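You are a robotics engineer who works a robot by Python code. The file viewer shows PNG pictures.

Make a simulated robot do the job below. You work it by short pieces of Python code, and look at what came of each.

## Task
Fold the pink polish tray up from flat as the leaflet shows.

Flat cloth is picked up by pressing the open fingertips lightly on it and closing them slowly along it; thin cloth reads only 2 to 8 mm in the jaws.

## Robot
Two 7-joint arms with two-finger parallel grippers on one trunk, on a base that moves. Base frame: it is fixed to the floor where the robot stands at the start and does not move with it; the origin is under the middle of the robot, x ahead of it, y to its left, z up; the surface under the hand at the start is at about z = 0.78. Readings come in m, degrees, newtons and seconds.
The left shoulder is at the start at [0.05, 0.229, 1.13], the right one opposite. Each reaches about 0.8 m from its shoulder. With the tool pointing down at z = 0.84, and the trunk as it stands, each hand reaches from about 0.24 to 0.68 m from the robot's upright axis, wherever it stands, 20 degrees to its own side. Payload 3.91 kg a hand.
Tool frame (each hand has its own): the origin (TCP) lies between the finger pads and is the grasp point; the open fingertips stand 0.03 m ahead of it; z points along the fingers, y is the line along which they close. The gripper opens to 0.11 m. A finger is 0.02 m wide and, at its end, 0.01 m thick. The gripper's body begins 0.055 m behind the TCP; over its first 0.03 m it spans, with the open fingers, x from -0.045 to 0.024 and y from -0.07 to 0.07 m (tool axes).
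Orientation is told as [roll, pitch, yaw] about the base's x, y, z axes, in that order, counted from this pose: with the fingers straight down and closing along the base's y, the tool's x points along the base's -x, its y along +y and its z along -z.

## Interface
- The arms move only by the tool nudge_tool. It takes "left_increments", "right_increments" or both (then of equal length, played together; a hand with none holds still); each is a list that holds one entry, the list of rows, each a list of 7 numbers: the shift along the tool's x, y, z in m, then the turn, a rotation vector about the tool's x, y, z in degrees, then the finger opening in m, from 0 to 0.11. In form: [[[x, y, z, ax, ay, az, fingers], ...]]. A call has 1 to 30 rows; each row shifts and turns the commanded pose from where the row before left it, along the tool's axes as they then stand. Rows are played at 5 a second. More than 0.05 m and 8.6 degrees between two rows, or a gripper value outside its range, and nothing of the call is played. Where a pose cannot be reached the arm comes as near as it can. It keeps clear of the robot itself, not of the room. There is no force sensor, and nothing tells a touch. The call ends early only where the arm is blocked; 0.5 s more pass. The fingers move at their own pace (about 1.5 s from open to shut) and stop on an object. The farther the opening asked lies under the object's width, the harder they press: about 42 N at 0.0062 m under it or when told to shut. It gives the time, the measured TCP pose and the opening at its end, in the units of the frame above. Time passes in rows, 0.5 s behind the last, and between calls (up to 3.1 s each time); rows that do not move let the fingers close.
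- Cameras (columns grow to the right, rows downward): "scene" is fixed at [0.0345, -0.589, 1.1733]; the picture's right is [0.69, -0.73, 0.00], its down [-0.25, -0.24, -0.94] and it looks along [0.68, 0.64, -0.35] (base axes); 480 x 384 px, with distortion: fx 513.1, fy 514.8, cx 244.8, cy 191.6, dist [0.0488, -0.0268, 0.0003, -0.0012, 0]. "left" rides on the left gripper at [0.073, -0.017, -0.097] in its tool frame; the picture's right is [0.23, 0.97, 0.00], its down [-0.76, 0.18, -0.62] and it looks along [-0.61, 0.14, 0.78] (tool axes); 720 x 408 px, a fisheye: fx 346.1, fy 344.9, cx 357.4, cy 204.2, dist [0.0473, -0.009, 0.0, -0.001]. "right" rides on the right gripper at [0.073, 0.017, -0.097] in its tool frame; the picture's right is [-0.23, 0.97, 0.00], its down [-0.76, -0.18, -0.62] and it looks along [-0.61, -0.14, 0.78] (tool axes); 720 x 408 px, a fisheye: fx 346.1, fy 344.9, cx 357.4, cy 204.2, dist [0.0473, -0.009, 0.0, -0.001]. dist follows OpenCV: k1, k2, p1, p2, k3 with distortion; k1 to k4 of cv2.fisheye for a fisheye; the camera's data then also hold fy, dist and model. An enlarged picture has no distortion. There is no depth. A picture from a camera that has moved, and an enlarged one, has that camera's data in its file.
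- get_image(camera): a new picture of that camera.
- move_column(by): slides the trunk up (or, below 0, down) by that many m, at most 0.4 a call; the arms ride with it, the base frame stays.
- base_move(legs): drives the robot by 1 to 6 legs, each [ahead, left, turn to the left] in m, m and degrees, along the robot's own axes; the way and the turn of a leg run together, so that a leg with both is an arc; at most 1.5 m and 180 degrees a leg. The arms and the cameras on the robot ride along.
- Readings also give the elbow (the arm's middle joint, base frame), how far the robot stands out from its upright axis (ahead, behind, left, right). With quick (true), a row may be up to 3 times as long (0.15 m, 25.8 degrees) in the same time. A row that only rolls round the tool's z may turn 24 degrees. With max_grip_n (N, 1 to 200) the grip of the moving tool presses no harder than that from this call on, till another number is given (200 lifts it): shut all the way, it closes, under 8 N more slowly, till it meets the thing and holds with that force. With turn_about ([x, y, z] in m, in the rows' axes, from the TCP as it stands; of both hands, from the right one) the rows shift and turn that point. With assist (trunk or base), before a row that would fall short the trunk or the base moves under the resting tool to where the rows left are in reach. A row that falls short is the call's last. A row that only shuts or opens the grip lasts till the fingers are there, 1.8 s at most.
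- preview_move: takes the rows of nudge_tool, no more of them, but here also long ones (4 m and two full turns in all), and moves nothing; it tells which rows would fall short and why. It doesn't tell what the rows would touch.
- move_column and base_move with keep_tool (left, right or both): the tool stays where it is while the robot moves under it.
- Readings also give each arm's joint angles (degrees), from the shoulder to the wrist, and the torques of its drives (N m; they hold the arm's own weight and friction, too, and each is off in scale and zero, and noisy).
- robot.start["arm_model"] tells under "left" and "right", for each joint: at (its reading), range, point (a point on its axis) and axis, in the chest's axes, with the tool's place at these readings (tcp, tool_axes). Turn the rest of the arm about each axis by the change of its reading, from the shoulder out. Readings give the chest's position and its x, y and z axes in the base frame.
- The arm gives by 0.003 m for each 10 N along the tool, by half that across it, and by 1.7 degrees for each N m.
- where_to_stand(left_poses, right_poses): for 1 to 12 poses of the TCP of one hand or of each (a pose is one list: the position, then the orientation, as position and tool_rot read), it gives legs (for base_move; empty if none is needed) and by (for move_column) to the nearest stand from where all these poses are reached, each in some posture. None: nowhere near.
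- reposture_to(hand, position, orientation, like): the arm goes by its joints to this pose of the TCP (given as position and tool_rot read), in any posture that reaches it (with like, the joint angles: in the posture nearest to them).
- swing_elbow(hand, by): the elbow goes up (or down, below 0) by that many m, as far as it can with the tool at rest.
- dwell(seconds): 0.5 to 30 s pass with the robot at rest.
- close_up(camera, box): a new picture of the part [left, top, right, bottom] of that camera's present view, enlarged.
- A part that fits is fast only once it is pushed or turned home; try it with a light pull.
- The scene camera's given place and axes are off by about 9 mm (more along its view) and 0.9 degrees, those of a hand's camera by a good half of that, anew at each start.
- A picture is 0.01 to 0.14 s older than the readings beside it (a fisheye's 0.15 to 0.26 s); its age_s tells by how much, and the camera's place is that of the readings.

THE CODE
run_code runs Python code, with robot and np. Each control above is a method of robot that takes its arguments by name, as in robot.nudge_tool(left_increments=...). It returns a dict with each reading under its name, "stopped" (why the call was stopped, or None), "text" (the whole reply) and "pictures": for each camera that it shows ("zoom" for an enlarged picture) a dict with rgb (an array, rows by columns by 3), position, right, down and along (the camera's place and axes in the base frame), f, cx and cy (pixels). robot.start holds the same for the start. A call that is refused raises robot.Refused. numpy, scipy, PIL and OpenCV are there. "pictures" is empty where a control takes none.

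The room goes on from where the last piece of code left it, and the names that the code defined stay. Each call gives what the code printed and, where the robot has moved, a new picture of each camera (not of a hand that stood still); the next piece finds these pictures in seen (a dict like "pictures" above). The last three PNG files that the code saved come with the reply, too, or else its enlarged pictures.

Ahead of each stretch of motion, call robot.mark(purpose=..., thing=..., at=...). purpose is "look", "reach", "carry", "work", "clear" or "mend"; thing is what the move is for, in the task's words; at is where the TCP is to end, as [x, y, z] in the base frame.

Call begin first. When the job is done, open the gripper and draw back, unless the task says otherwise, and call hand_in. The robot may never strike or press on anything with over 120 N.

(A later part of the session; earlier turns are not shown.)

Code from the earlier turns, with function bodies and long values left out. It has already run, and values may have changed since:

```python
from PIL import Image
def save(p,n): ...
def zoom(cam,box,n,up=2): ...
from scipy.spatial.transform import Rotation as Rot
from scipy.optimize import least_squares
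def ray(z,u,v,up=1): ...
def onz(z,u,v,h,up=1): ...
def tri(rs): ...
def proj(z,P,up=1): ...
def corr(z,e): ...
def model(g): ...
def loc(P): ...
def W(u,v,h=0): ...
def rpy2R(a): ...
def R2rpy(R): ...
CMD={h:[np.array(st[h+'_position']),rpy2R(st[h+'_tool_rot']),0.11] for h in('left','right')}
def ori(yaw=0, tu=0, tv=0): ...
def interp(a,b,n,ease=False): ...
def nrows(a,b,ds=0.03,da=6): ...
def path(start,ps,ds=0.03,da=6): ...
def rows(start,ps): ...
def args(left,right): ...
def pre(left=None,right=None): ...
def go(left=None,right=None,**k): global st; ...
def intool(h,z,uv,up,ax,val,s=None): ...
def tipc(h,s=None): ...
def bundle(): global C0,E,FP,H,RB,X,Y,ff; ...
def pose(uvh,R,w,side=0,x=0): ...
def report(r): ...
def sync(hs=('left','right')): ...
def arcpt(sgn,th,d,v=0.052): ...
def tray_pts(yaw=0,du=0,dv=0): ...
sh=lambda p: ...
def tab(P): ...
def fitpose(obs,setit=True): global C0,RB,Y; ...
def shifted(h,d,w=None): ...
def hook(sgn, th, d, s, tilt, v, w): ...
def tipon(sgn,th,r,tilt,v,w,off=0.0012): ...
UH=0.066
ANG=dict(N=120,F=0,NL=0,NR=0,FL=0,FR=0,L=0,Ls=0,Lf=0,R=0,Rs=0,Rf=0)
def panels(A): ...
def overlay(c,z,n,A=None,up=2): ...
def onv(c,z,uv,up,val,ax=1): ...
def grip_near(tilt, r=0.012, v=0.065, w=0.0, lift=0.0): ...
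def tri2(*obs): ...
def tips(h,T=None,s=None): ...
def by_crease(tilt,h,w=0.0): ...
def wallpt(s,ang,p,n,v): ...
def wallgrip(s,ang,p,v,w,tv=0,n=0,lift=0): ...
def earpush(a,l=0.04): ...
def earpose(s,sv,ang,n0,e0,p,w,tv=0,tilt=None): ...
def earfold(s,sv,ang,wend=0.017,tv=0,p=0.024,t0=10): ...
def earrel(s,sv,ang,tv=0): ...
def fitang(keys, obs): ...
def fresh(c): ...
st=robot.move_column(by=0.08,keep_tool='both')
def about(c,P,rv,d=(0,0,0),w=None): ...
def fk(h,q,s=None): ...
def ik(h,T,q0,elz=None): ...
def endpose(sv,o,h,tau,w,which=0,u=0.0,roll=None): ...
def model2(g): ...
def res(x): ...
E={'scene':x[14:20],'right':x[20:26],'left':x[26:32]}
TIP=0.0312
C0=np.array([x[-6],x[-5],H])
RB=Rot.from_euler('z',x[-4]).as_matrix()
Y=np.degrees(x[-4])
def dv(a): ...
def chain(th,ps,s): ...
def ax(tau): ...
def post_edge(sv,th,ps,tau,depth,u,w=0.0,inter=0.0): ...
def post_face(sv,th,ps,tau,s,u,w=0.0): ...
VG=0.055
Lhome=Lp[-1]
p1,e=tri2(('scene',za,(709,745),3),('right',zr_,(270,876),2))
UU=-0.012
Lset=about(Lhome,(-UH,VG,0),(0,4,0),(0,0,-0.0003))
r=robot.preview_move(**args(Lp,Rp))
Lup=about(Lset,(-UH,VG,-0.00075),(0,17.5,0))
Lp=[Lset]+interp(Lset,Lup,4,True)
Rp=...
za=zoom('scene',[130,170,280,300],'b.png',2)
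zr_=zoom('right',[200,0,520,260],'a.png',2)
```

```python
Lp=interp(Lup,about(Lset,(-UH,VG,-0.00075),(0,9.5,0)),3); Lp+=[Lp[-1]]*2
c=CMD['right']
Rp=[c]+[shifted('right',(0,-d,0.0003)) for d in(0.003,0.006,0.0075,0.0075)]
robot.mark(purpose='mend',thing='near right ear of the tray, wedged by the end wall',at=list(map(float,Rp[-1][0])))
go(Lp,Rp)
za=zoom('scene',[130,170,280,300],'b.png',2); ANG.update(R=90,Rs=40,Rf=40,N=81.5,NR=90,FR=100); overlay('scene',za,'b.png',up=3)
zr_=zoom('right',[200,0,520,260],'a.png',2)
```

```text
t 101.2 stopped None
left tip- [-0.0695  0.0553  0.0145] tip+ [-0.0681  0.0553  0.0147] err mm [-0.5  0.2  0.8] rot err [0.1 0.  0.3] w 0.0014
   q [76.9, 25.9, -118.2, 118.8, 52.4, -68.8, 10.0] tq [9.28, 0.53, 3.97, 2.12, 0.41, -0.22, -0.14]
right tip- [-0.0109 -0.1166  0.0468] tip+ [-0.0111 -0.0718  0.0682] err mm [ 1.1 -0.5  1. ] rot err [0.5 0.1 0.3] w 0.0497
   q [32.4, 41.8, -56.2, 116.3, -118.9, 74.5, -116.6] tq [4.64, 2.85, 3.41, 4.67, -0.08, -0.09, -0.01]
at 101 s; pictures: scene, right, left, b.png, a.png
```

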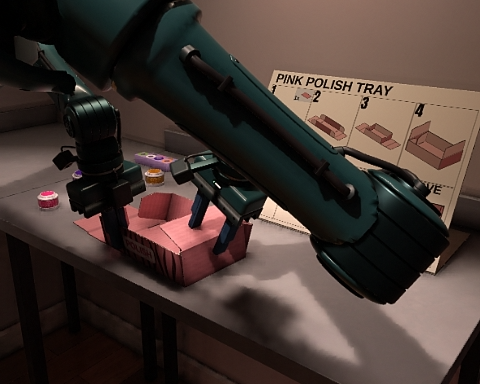

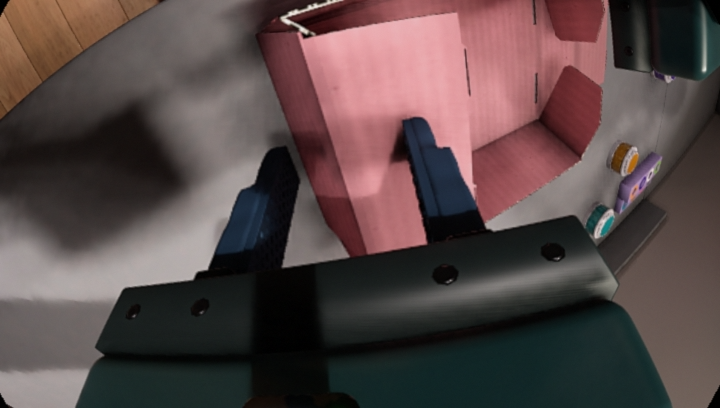

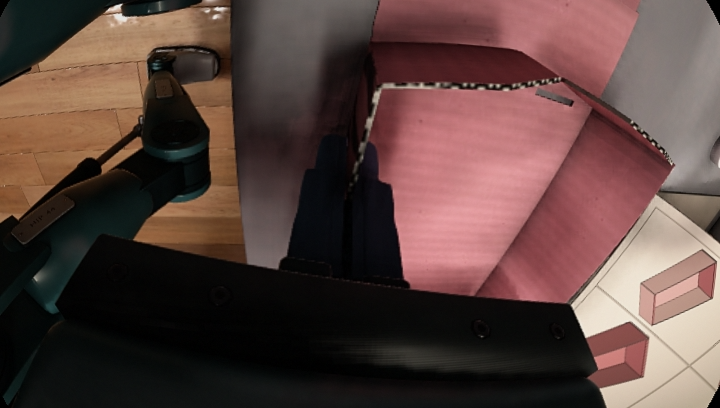

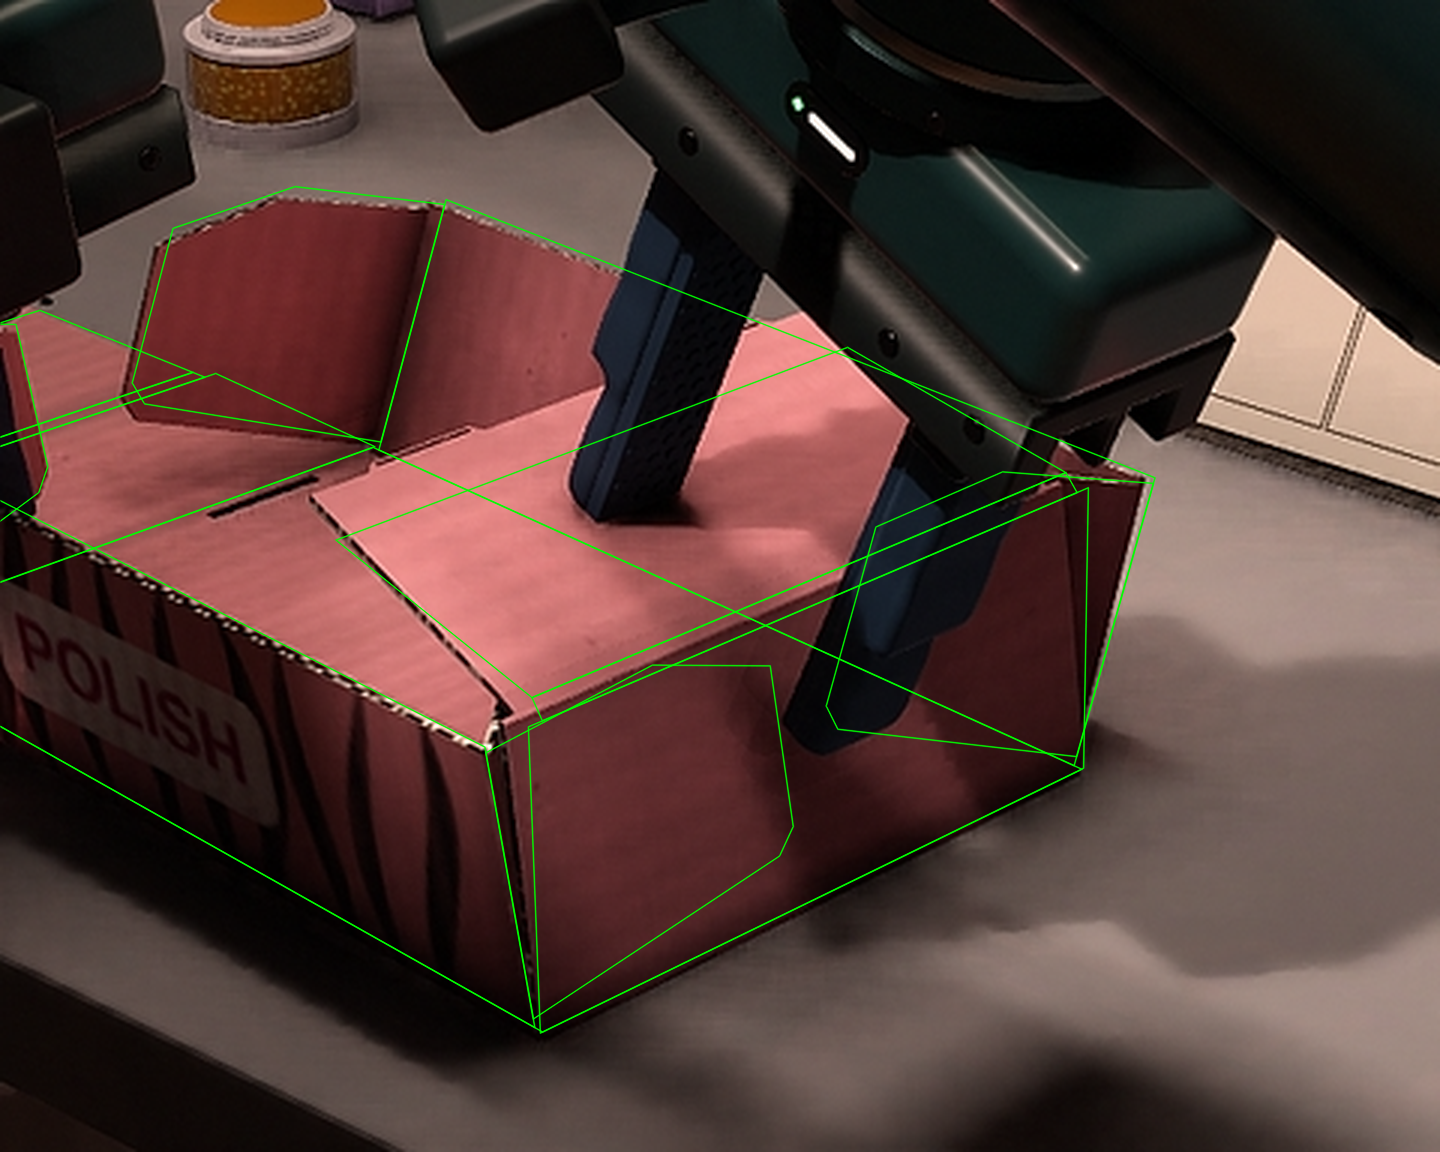

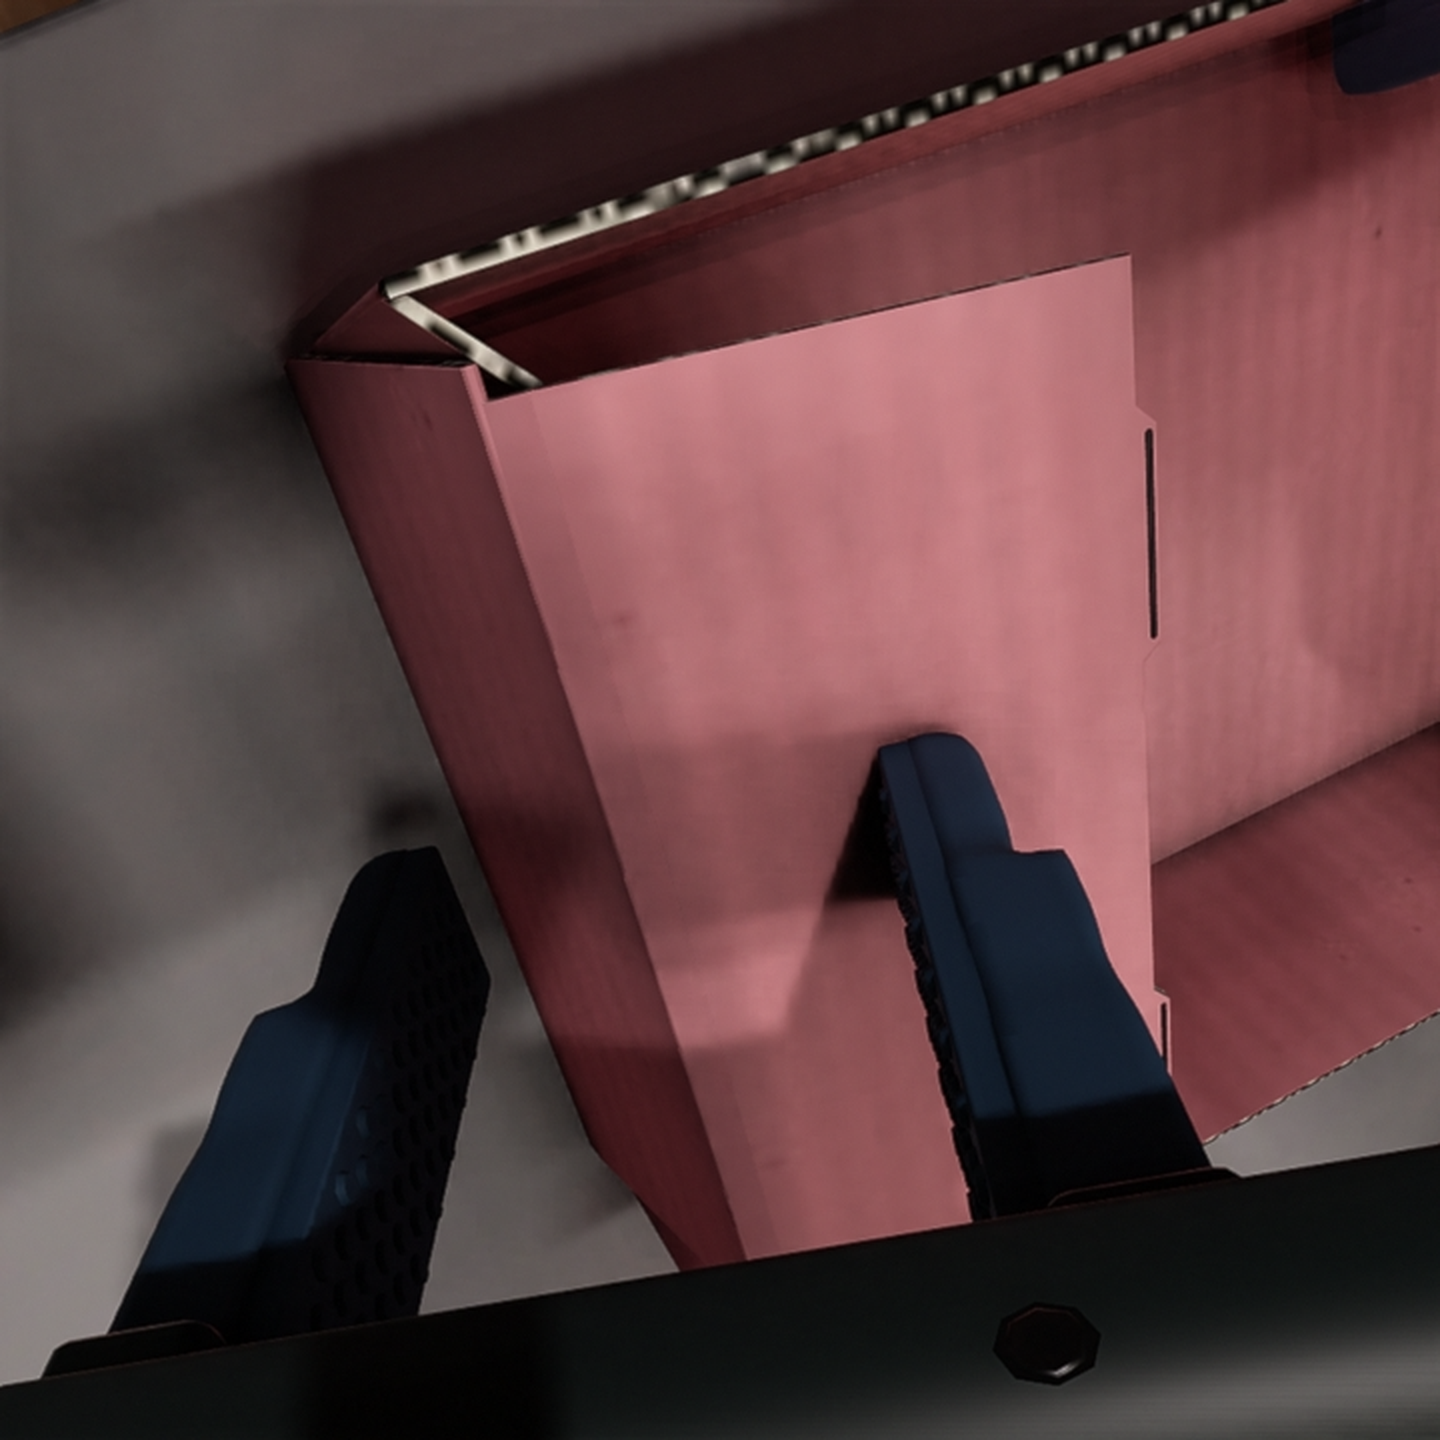

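```python
def vert(A,k,i,side=0):
    P=panels(A)[k]; n=np.cross(P[1]-P[0],P[-1]-P[0]); n/=np.linalg.norm(n)
    P0=panels({a:0 for a in A})[k]; n0=np.cross(P0[1]-P0[0],P0[-1]-P0[0]); n*=np.sign(n0[2])
    return P[i]+[0,0,-0.00075]+side*0.00075*n
def fitall(keys,obs,free=True,setit=False,tilt=True):
    global C0,RB,Y
    def res(x):
        A=dict(ANG); A.update(zip(keys,x[6:])); R=Rot.from_rotvec(np.radians(x[3:6])).as_matrix()
        r=[(proj(corr(z,E[c]),W(*(R@vert(A,k,i,sd)+x[:3]/1000)),up)[0]-uv)/sg for c,z,up,sg,L in obs for k,i,sd,uv in L]
        pri=np.r_[x[:2]/(10 if free else .01),x[2]/(1 if tilt else .01),x[3:5]/(0.5 if tilt else .001),x[5]/(3 if free else .001),(x[6:]-[ANG[k] for k in keys])/40]
        return np.r_[np.concatenate(r),pri]
    f=least_squares(res,np.r_[np.zeros(6),[ANG[k] for k in keys]]); ANG.update(zip(keys,map(float,f.x[6:])))
    print('shift mm/deg',f.x[:6].round(1),{k:round(float(a),1) for k,a in zip(keys,f.x[6:])}); print(f.fun[:-6-len(keys)].round(1))
    if setit:
        C0=W(f.x[0]/1000,f.x[1]/1000); Y+=f.x[5]; RB=Rot.from_euler('z',Y,degrees=True).as_matrix()
    return f.x
ANG.update(Rs=60,Rf=12,R=94,NR=120)
_=fitall(['R','Rs','Rf','N','F','FL'],[('right',zr_,2,6,[('R',0,-1,(287,362)),('R',1,-1,(468,367)),('Rs',0,-1,(487,400)),('Rf',0,-1,(535,388)),('Rf',1,-1,(1131,255)),('N',1,-1,(380,289)),('R',3,-1,(592,1143))]),
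 ('scene',za,3,3,[('R',0,-1,(533,1037)),('R',3,-1,(1082,775)),('R',1,-1,(505,727)),('R',2,-1,(1060,487)),('Rf',1,-1,(312,496)),('N',1,0,(487,745)),('F',1,0,(1148,478)),('F',2,0,(432,203)),('FL',2,0,(278,196)),('FL',3,0,(155,245)),('FL',4,0,(122,398))])])
q=corr(zr_,E['right'])
for a in(100,110,120,130,140):
    A=dict(ANG);A['NR']=a; u=proj(q,[W(*vert(A,'NR',1)),W(*vert(A,'NR',2))],2); d=u[1]-u[0]; print(a,u.round().tolist(),np.degrees(np.arctan2(d[1],d[0])))
print(np.degrees(np.arctan2(83,137)))
```

```text
shift mm/deg [-1.6 -0.6  0.4  0.   0.2  0.3] {'R': 96.9, 'Rs': 60.6, 'Rf': 3.1, 'N': 82.4, 'F': 70.3, 'FL': 77.8}
[ 0.1 -1.6  0.2 -0.6 -0.1 -0.3 -0.6  0.  -0.8 -0.   2.2 -0.7 -0.4 -1.1  3.   0.8  0.5 -0.3 -0.4 -2.   0.5 -0.9  0.  -0.3  0.6  1.4 -1.2  1.2 -0.3  0.   0.1
  0.1  0.6 -0.7 -0.4  0.1]
100 [[407.0, 303.0], [591.0, 665.0]] 63.16557669603973
110 [[407.0, 303.0], [637.0, 629.0]] 54.84234104394743
120 [[407.0, 303.0], [678.0, 585.0]] 46.24690572420436
130 [[407.0, 303.0], [711.0, 534.0]] 37.21840829137061
140 [[407.0, 303.0], [737.0, 475.0]] 27.608528178891568
31.20913310263902
at 101 s; pictures: none, as the robot has not moved
```

```python
import inspect
zs=zoom('scene',[130,170,280,300],'a.png',up=2)
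zr=fresh('right'); Image.fromarray(zr['rgb']).resize((1440,816),Image.LANCZOS).save('b.png')
zl=fresh('left'); Image.fromarray(zl['rgb']).resize((1440,816),Image.LANCZOS).save('c.png')
print(st['text'])
```

```text
time: 101.2
left_position: [0.4582, 0.1052, 0.8256]
left_tool_rot: [8.5, 0.1, -89.4]
left_width: 0.0014
left_joint angles: [76.9, 25.9, -118.2, 118.8, 52.4, -68.8, 10.0]
left_joint torques: [9.28, 0.53, 3.97, 2.12, 0.41, -0.22, -0.14]
left_elbow: [0.4384, 0.3795, 1.1363]
right_position: [0.5217, -0.0573, 0.8658]
right_tool_rot: [25.5, 0.1, 0.6]
right_width: 0.0497
right_joint angles: [32.4, 41.8, -56.2, 116.3, -118.9, 74.5, -116.6]
right_joint torques: [4.64, 2.85, 3.41, 4.67, -0.08, -0.09, -0.01]
right_elbow: [0.3819, -0.4027, 1.0124]
left joints allow a turn about the tool's z of: [200.0, -230.0]
right joints allow a turn about the tool's z of: [270.0, -60.0]
trunk travel left (down, up): [-0.43, 0.073]
robot x, y, heading: [0.1503, 0.0017, 5.5]
stands out: [0.407, 0.295, 0.415, 0.493]
chest position: [0.1505, 0.0004, 1.2103]
chest axes: [[0.9951, 0.0985, 0.0001], [-0.0985, 0.9951, 0.0], [-0.0001, 0.0, 1.0]]
at 101 s; pictures: a.png, b.png, c.png
```

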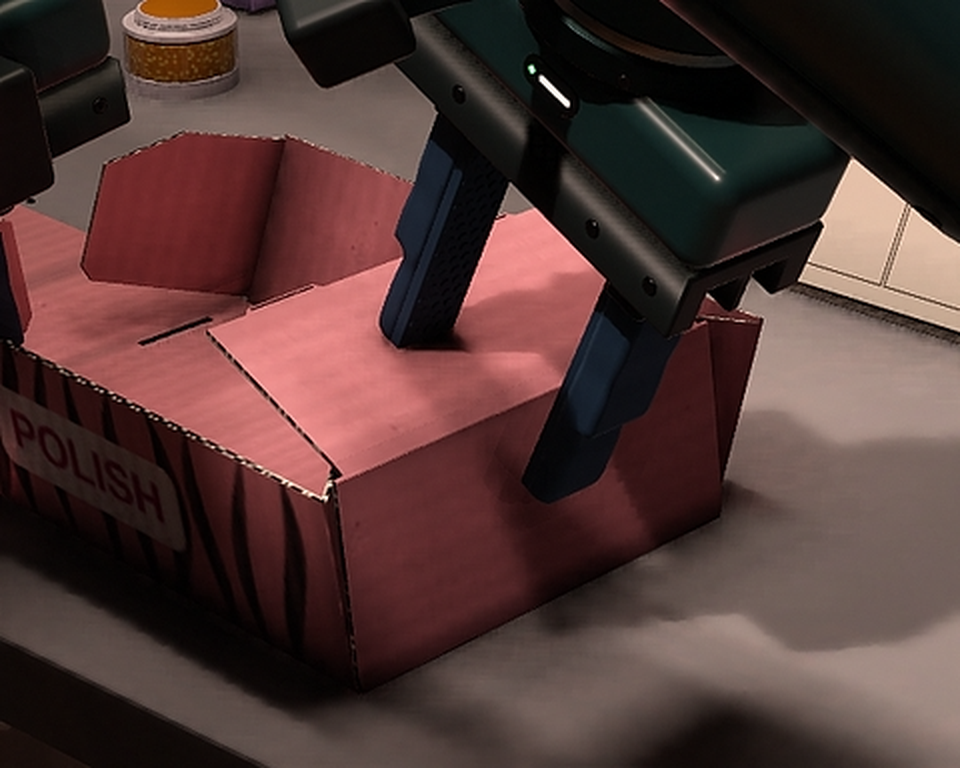

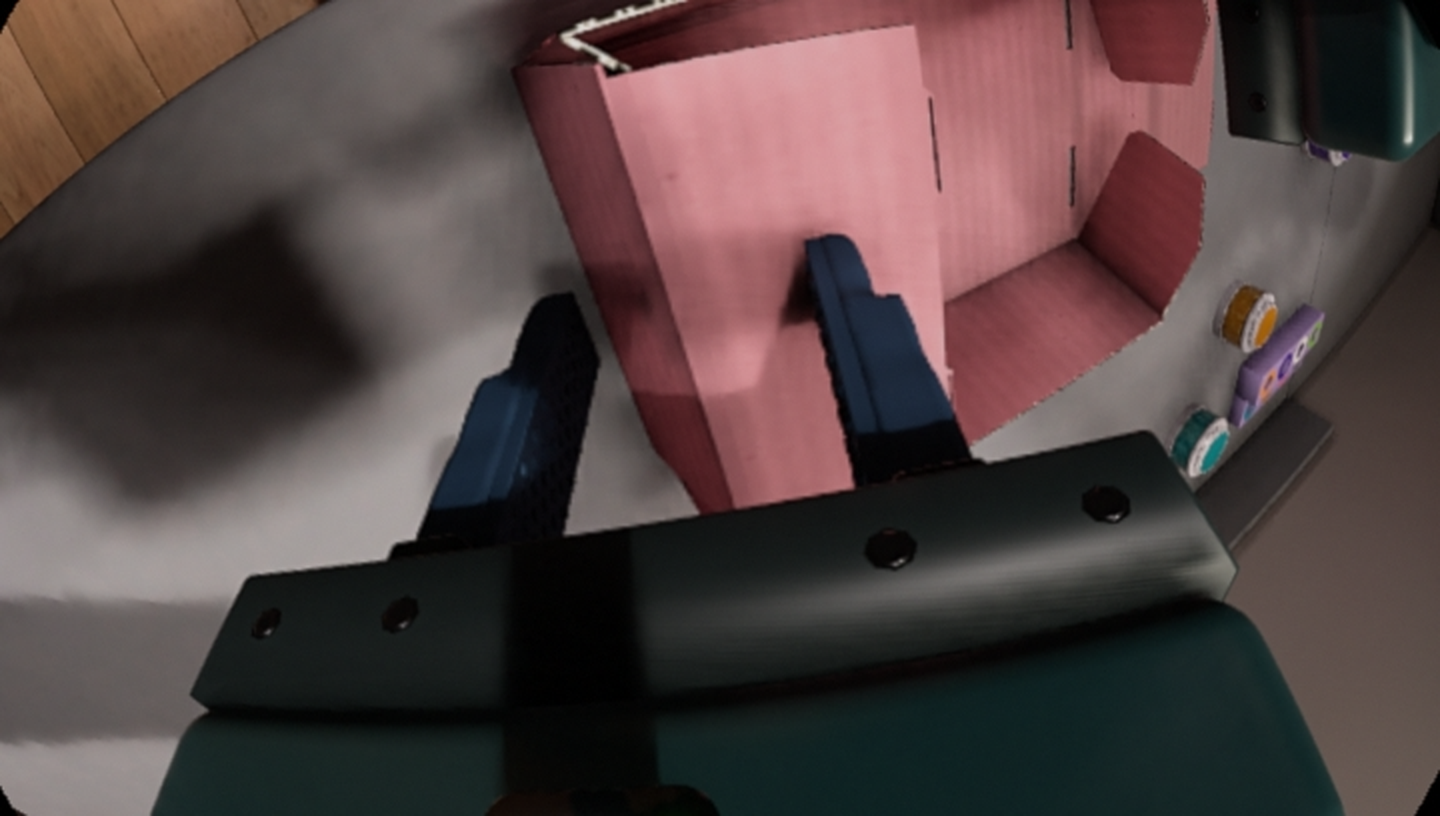

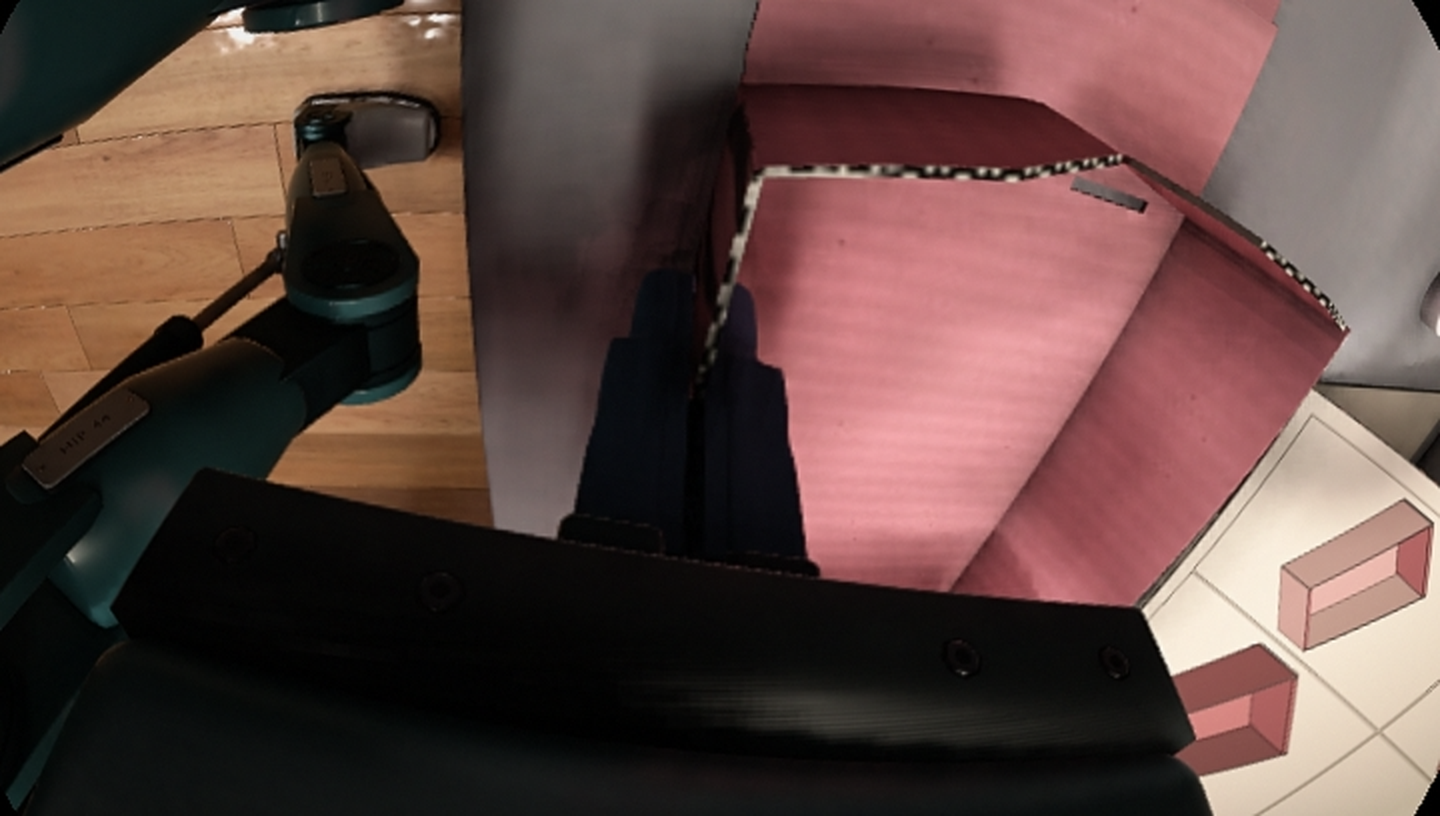

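```python
print(UU, loc(CMD['right'][0]+CMD['right'][1]@np.array([0,CMD['right'][2]/2,TIP])))
Rb=post_face(-1,86,48,25,0.040,UU,0.049)
print('right inner tip target',loc(Rb[0]+Rb[1]@np.array([0,Rb[2]/2,TIP])))
L1=about(Lset,(-UH,VG,-0.00075),(0,-2,0))
L2=[L1[0],L1[1],0.016]
L3=[L1[0]-L1[1][:,2]*0.045,L1[1],0.018]
L4=pose((-0.062,0.068,0.074),ori(-90,tu=-13),0.036)
L5=pose((-0.030,0.098,0.076),ori(-90,tu=-5),0.066)
L6=pose((-0.0016,0.111,0.072),ori(-90),0.094)
for p in (L1,L3,L4,L5,L6): print(loc(p[0]+p[1][:,2]*TIP).round(4))
lp1=interp(CMD['left'],L1,4,True); rp1=interp(CMD['right'],Rb,4,True)
lp2=[L2]+interp(L2,L3,2)+path(L3,[L4,L5,L6],ds=0.025,da=6)+[L6]
print(robot.preview_move(**args(lp1+lp2,rp1))['text'])
```

```text
-0.012 [-0.012  -0.0718  0.0668]
right inner tip target [-0.012  -0.0886  0.0864]
[-0.0712  0.055   0.013 ]
[-0.0866  0.055   0.0553]
[-0.062  0.068  0.074]
[-0.03   0.098  0.076]
[-0.0016  0.111   0.072 ]
every row is in reach
at 101 s; pictures: scene
```

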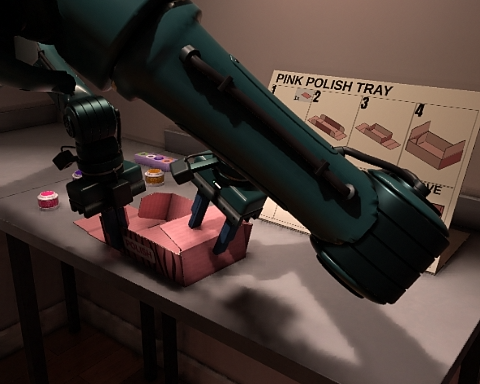

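```python
L3=[L1[0]-L1[1][:,2]*0.052,L1[1],0.018]
L4=pose((-0.066,0.068,0.076),ori(-90,tu=-13),0.036)
lp2=[L2]+interp(L2,L3,2)+path(L3,[L4,L5,L6],ds=0.03,da=6)+[L6]
robot.mark(purpose='mend',thing='right end wall of the pink polish tray',at=[float(x) for x in Rb[0]])
go(lp1,rp1)
robot.mark(purpose='reach',thing='left ears of the pink polish tray',at=[float(x) for x in L6[0]])
go(lp2,None)
zs=zoom('scene',[60,150,300,310],'a.png',up=2)
zr=fresh('right'); Image.fromarray(zr['rgb']).resize((1440,816),Image.LANCZOS).save('b.png')
zl=fresh('left'); Image.fromarray(zl['rgb']).resize((1440,816),Image.LANCZOS).save('c.png')
```

```text
t 102.4 stopped None
left tip- [-0.0724  0.0551  0.0124] tip+ [-0.0711  0.0551  0.0128] err mm [-0.4 -0.1 -0.4] rot err [0.2 0.4 0.5] w 0.0014
   q [74.5, 24.7, -122.2, 124.1, 34.9, -74.9, 21.9] tq [9.94, -0.36, 4.76, 2.17, -0.14, -0.09, -0.1]
right tip- [-0.0115 -0.1329  0.0643] tip+ [-0.0116 -0.0881  0.0854] err mm [ 0.6  0.2 -1.2] rot err [0.2 0.2 0.3] w 0.0495
   q [33.3, 45.1, -54.2, 119.0, -115.6, 75.8, -116.8] tq [6.21, 1.57, 4.0, 5.0, 0.12, -0.33, 0.01]
t 105.4 stopped None
left tip- [-0.0502  0.112   0.0725] tip+ [0.0439 0.1121 0.0723] err mm [-1.5  0.9  0.4] rot err [0.2 0.1 0.1] w 0.0941
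   q [87.0, 34.9, -112.3, 110.0, 78.9, -68.6, -17.5] tq [11.15, 0.15, 5.93, 0.56, 0.02, -0.12, -0.03]
right tip- [-0.0116 -0.1325  0.0643] tip+ [-0.0117 -0.0877  0.0854] err mm [ 0.5  0.6 -1.2] rot err [0.2 0.2 0.3] w 0.0495
   q [33.3, 45.1, -54.2, 119.1, -115.5, 75.9, -116.7] tq [5.75, 2.07, 3.76, 4.56, 0.07, -0.33, -0.04]
at 105 s; pictures: scene, right, left, a.png, b.png, c.png
```

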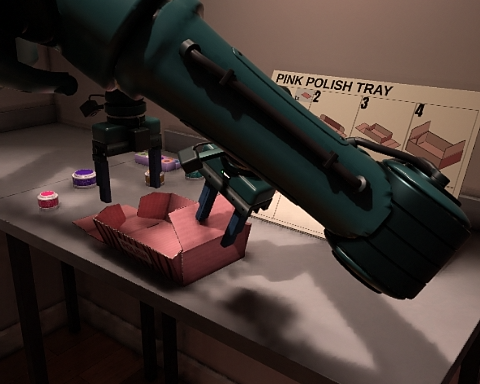

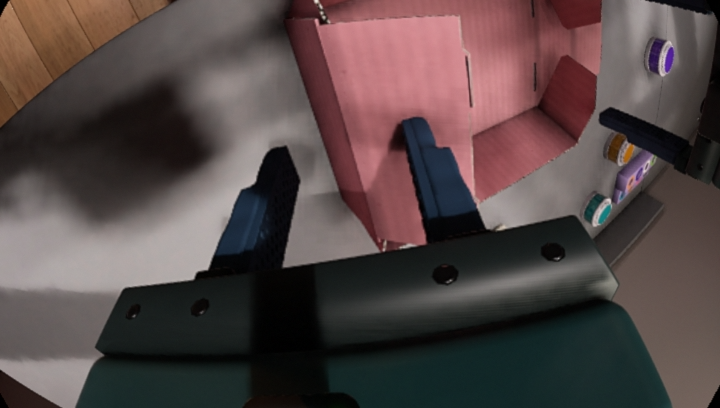

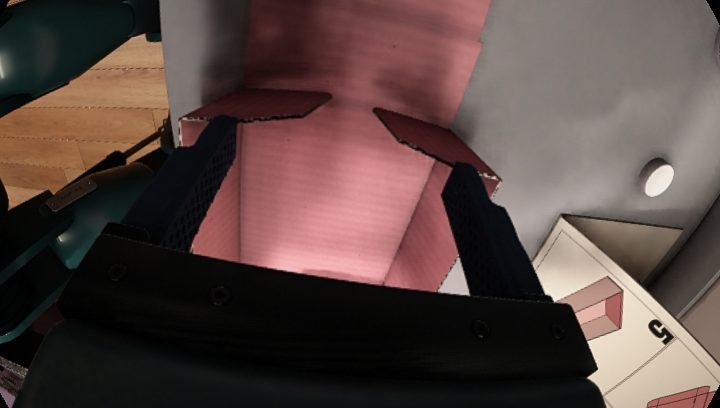

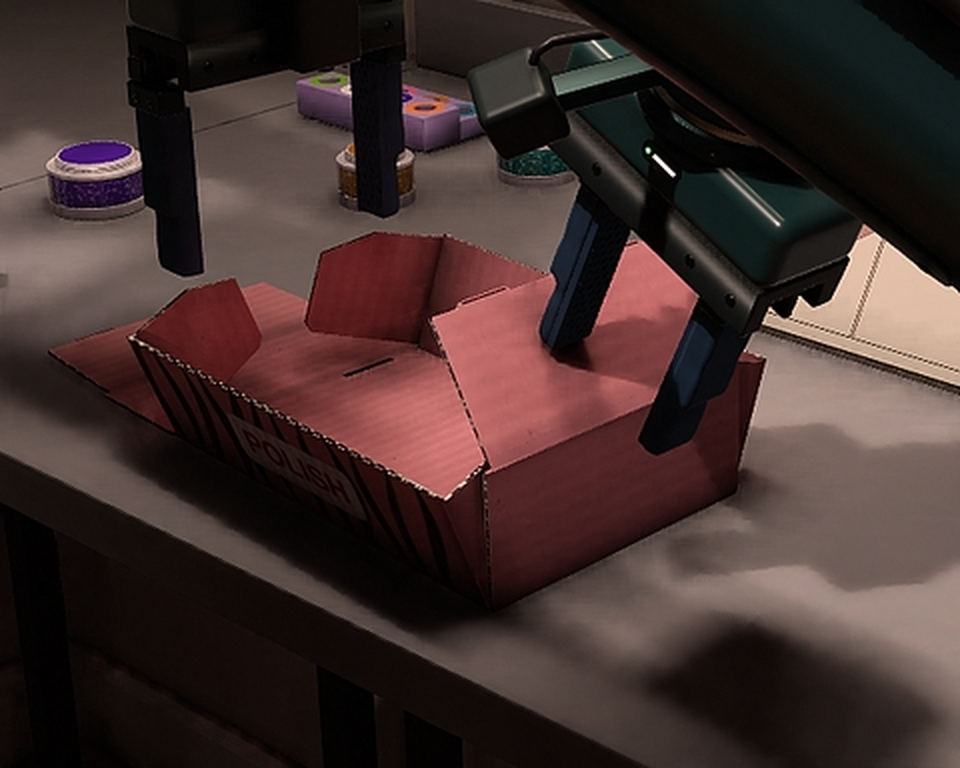

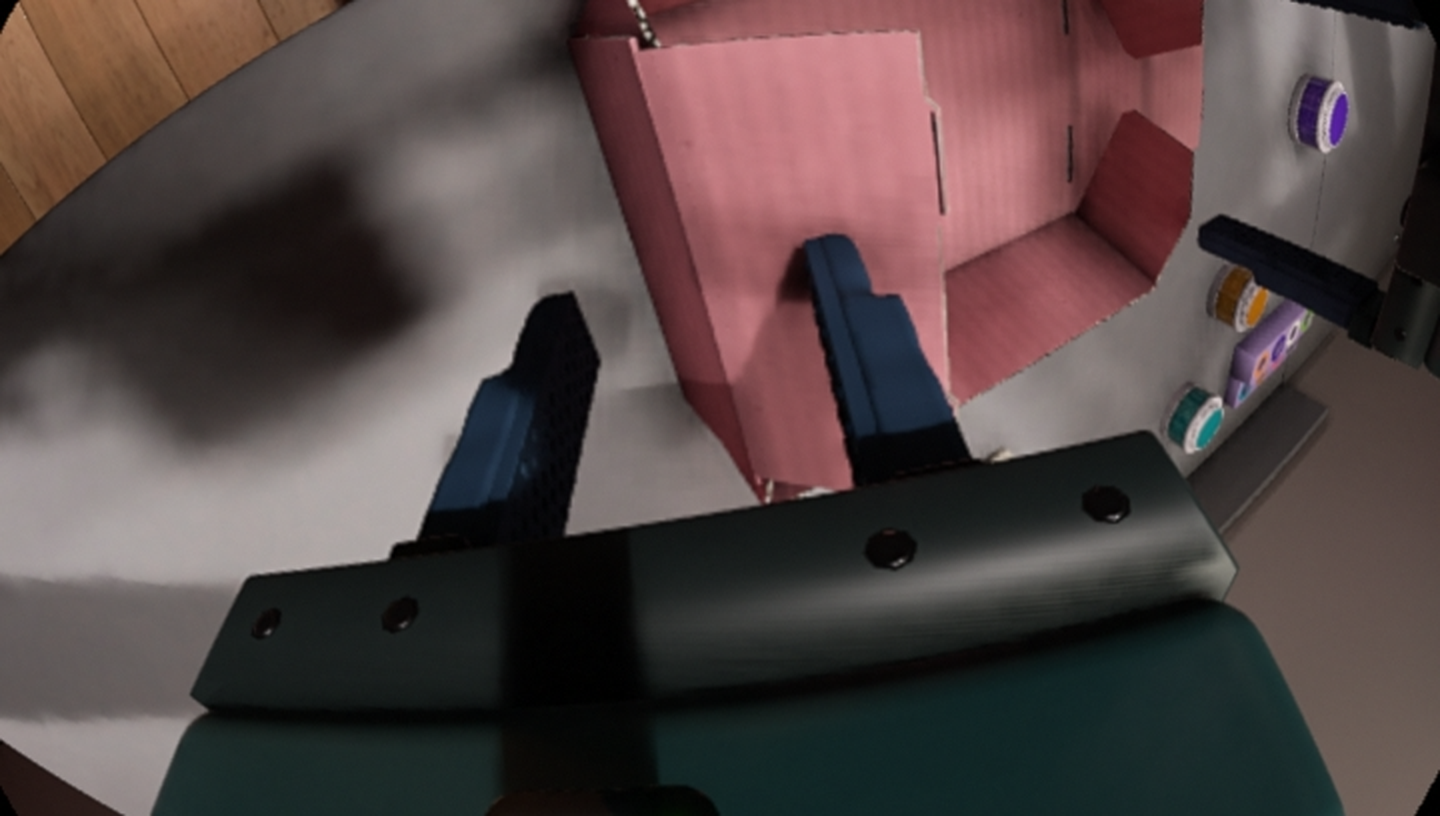

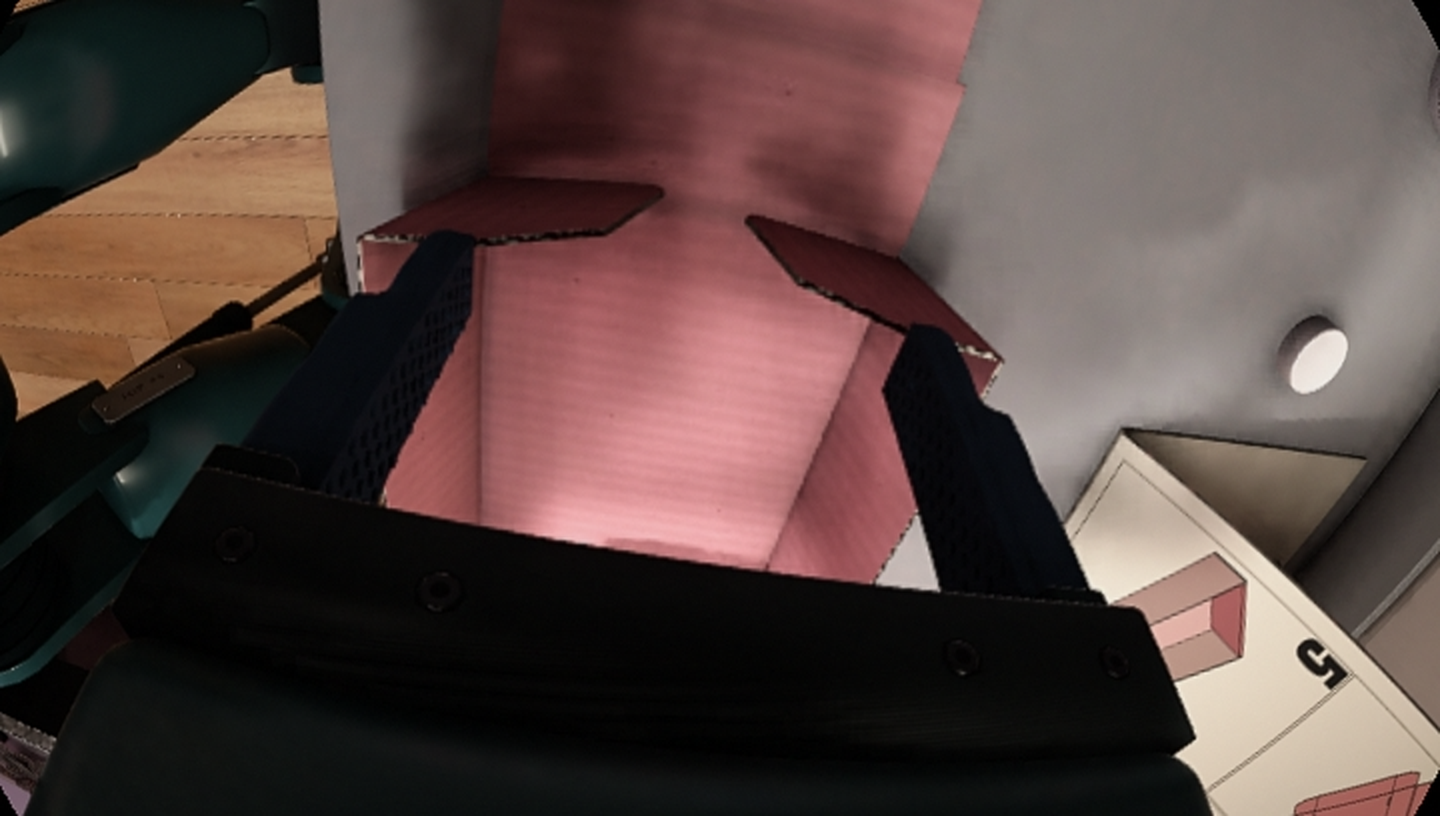

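```python
ANG.update(N=70,R=88,Rs=48,Rf=2,NR=90,FR=90)
obs=[('scene',zs,2,3,[('N',1,0,(447,500)),('N',2,0,(130,338)),('R',0,-1,(493,609)),('R',1,0,(486,475)),('R',3,-1,(737,492)),('Rf',1,0,(432,318)),('F',1,0,(766,358)),('F',2,0,(446,236)),('FL',2,0,(376,233)),('FL',3,0,(320,252)),('NL',2,0,(190,289)),('NL',3,0,(234,279))]),
('left',zl,2,2,[('NL',1,0,(360,238)),('NL',3,0,(606,233)),('NL',4,0,(664,193)),('FL',1,0,(1003,360)),('FL',3,0,(799,284)),('FL',4,0,(746,219))]),
('right',zr,2,2,[('R',0,-1,(570,40)),('R',1,-1,(635,38)),('Rf',1,0,(919,32)),('FL',1,0,(1156,284)),('FL',2,0,(1191,218)),('FL',3,0,(1195,152))])]
x=fitall(['N','F','NL','FL','R','Rs'],obs,setit=True)
print(C0,Y)
for k in('NL','FL'): print(k,panels(ANG)[k].round(4))
overlay('scene',zs,'a.png',up=2); overlay('left',zl,'c.png',up=2)
z2=zoom('right',[240,0,420,90],'b.png',up=2)
for h in('left','right'):
    c=CMD[h]; print(h,[loc(c[0]+c[1]@np.array([0,s*c[2]/2,TIP])).round(4) for s in(-1,1)])
```

```text
shift mm/deg [-2.5  2.6  0.8  0.3 -0.1  0.5] {'N': 71.1, 'F': 70.1, 'NL': 77.7, 'FL': 79.9, 'R': 92.8, 'Rs': 30.8}
[-0.8 -0.5 -0.8 -1.5 -0.3  1.1 -1.9 -1.2 -0.4 -0.2 -1.5 -0.2 -0.8  0.5 -1.5 -1.1 -0.7 -0.9 -0.  -0.  -1.  -0.2  0.2 -0.2 -0.2 -1.3  0.6  0.3  0.2 -0.3 -0.2
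 -0.9 -0.7 -0.7 -0.5 -0.2 -3.6  0.9 -0.3  0.8 -0.4  0.6  0.3  1.5 -0.2  1.7 -0.9  1.5]
[0.5294 0.0529 0.7801] 0.8516877154017666
NL [[-0.0666  0.104   0.0017]
 [-0.084   0.104   0.0525]
 [-0.0497  0.1117  0.0617]
 [-0.0221  0.1171  0.0569]
 [-0.0112  0.1171  0.0251]
 [-0.0136  0.1162  0.0201]]
FL [[0.0666 0.104  0.0017]
 [0.0849 0.104  0.0522]
 [0.0504 0.1104 0.0621]
 [0.0226 0.1148 0.0578]
 [0.0112 0.1148 0.0262]
 [0.0135 0.1141 0.0211]]
left [array([-0.0451,  0.1088,  0.072 ]), array([0.0489, 0.108 , 0.072 ])]
right [array([-0.0107, -0.1354,  0.0656]), array([-0.0103, -0.091 ,  0.0864])]
at 105 s; pictures: a.png, c.png, b.png
```

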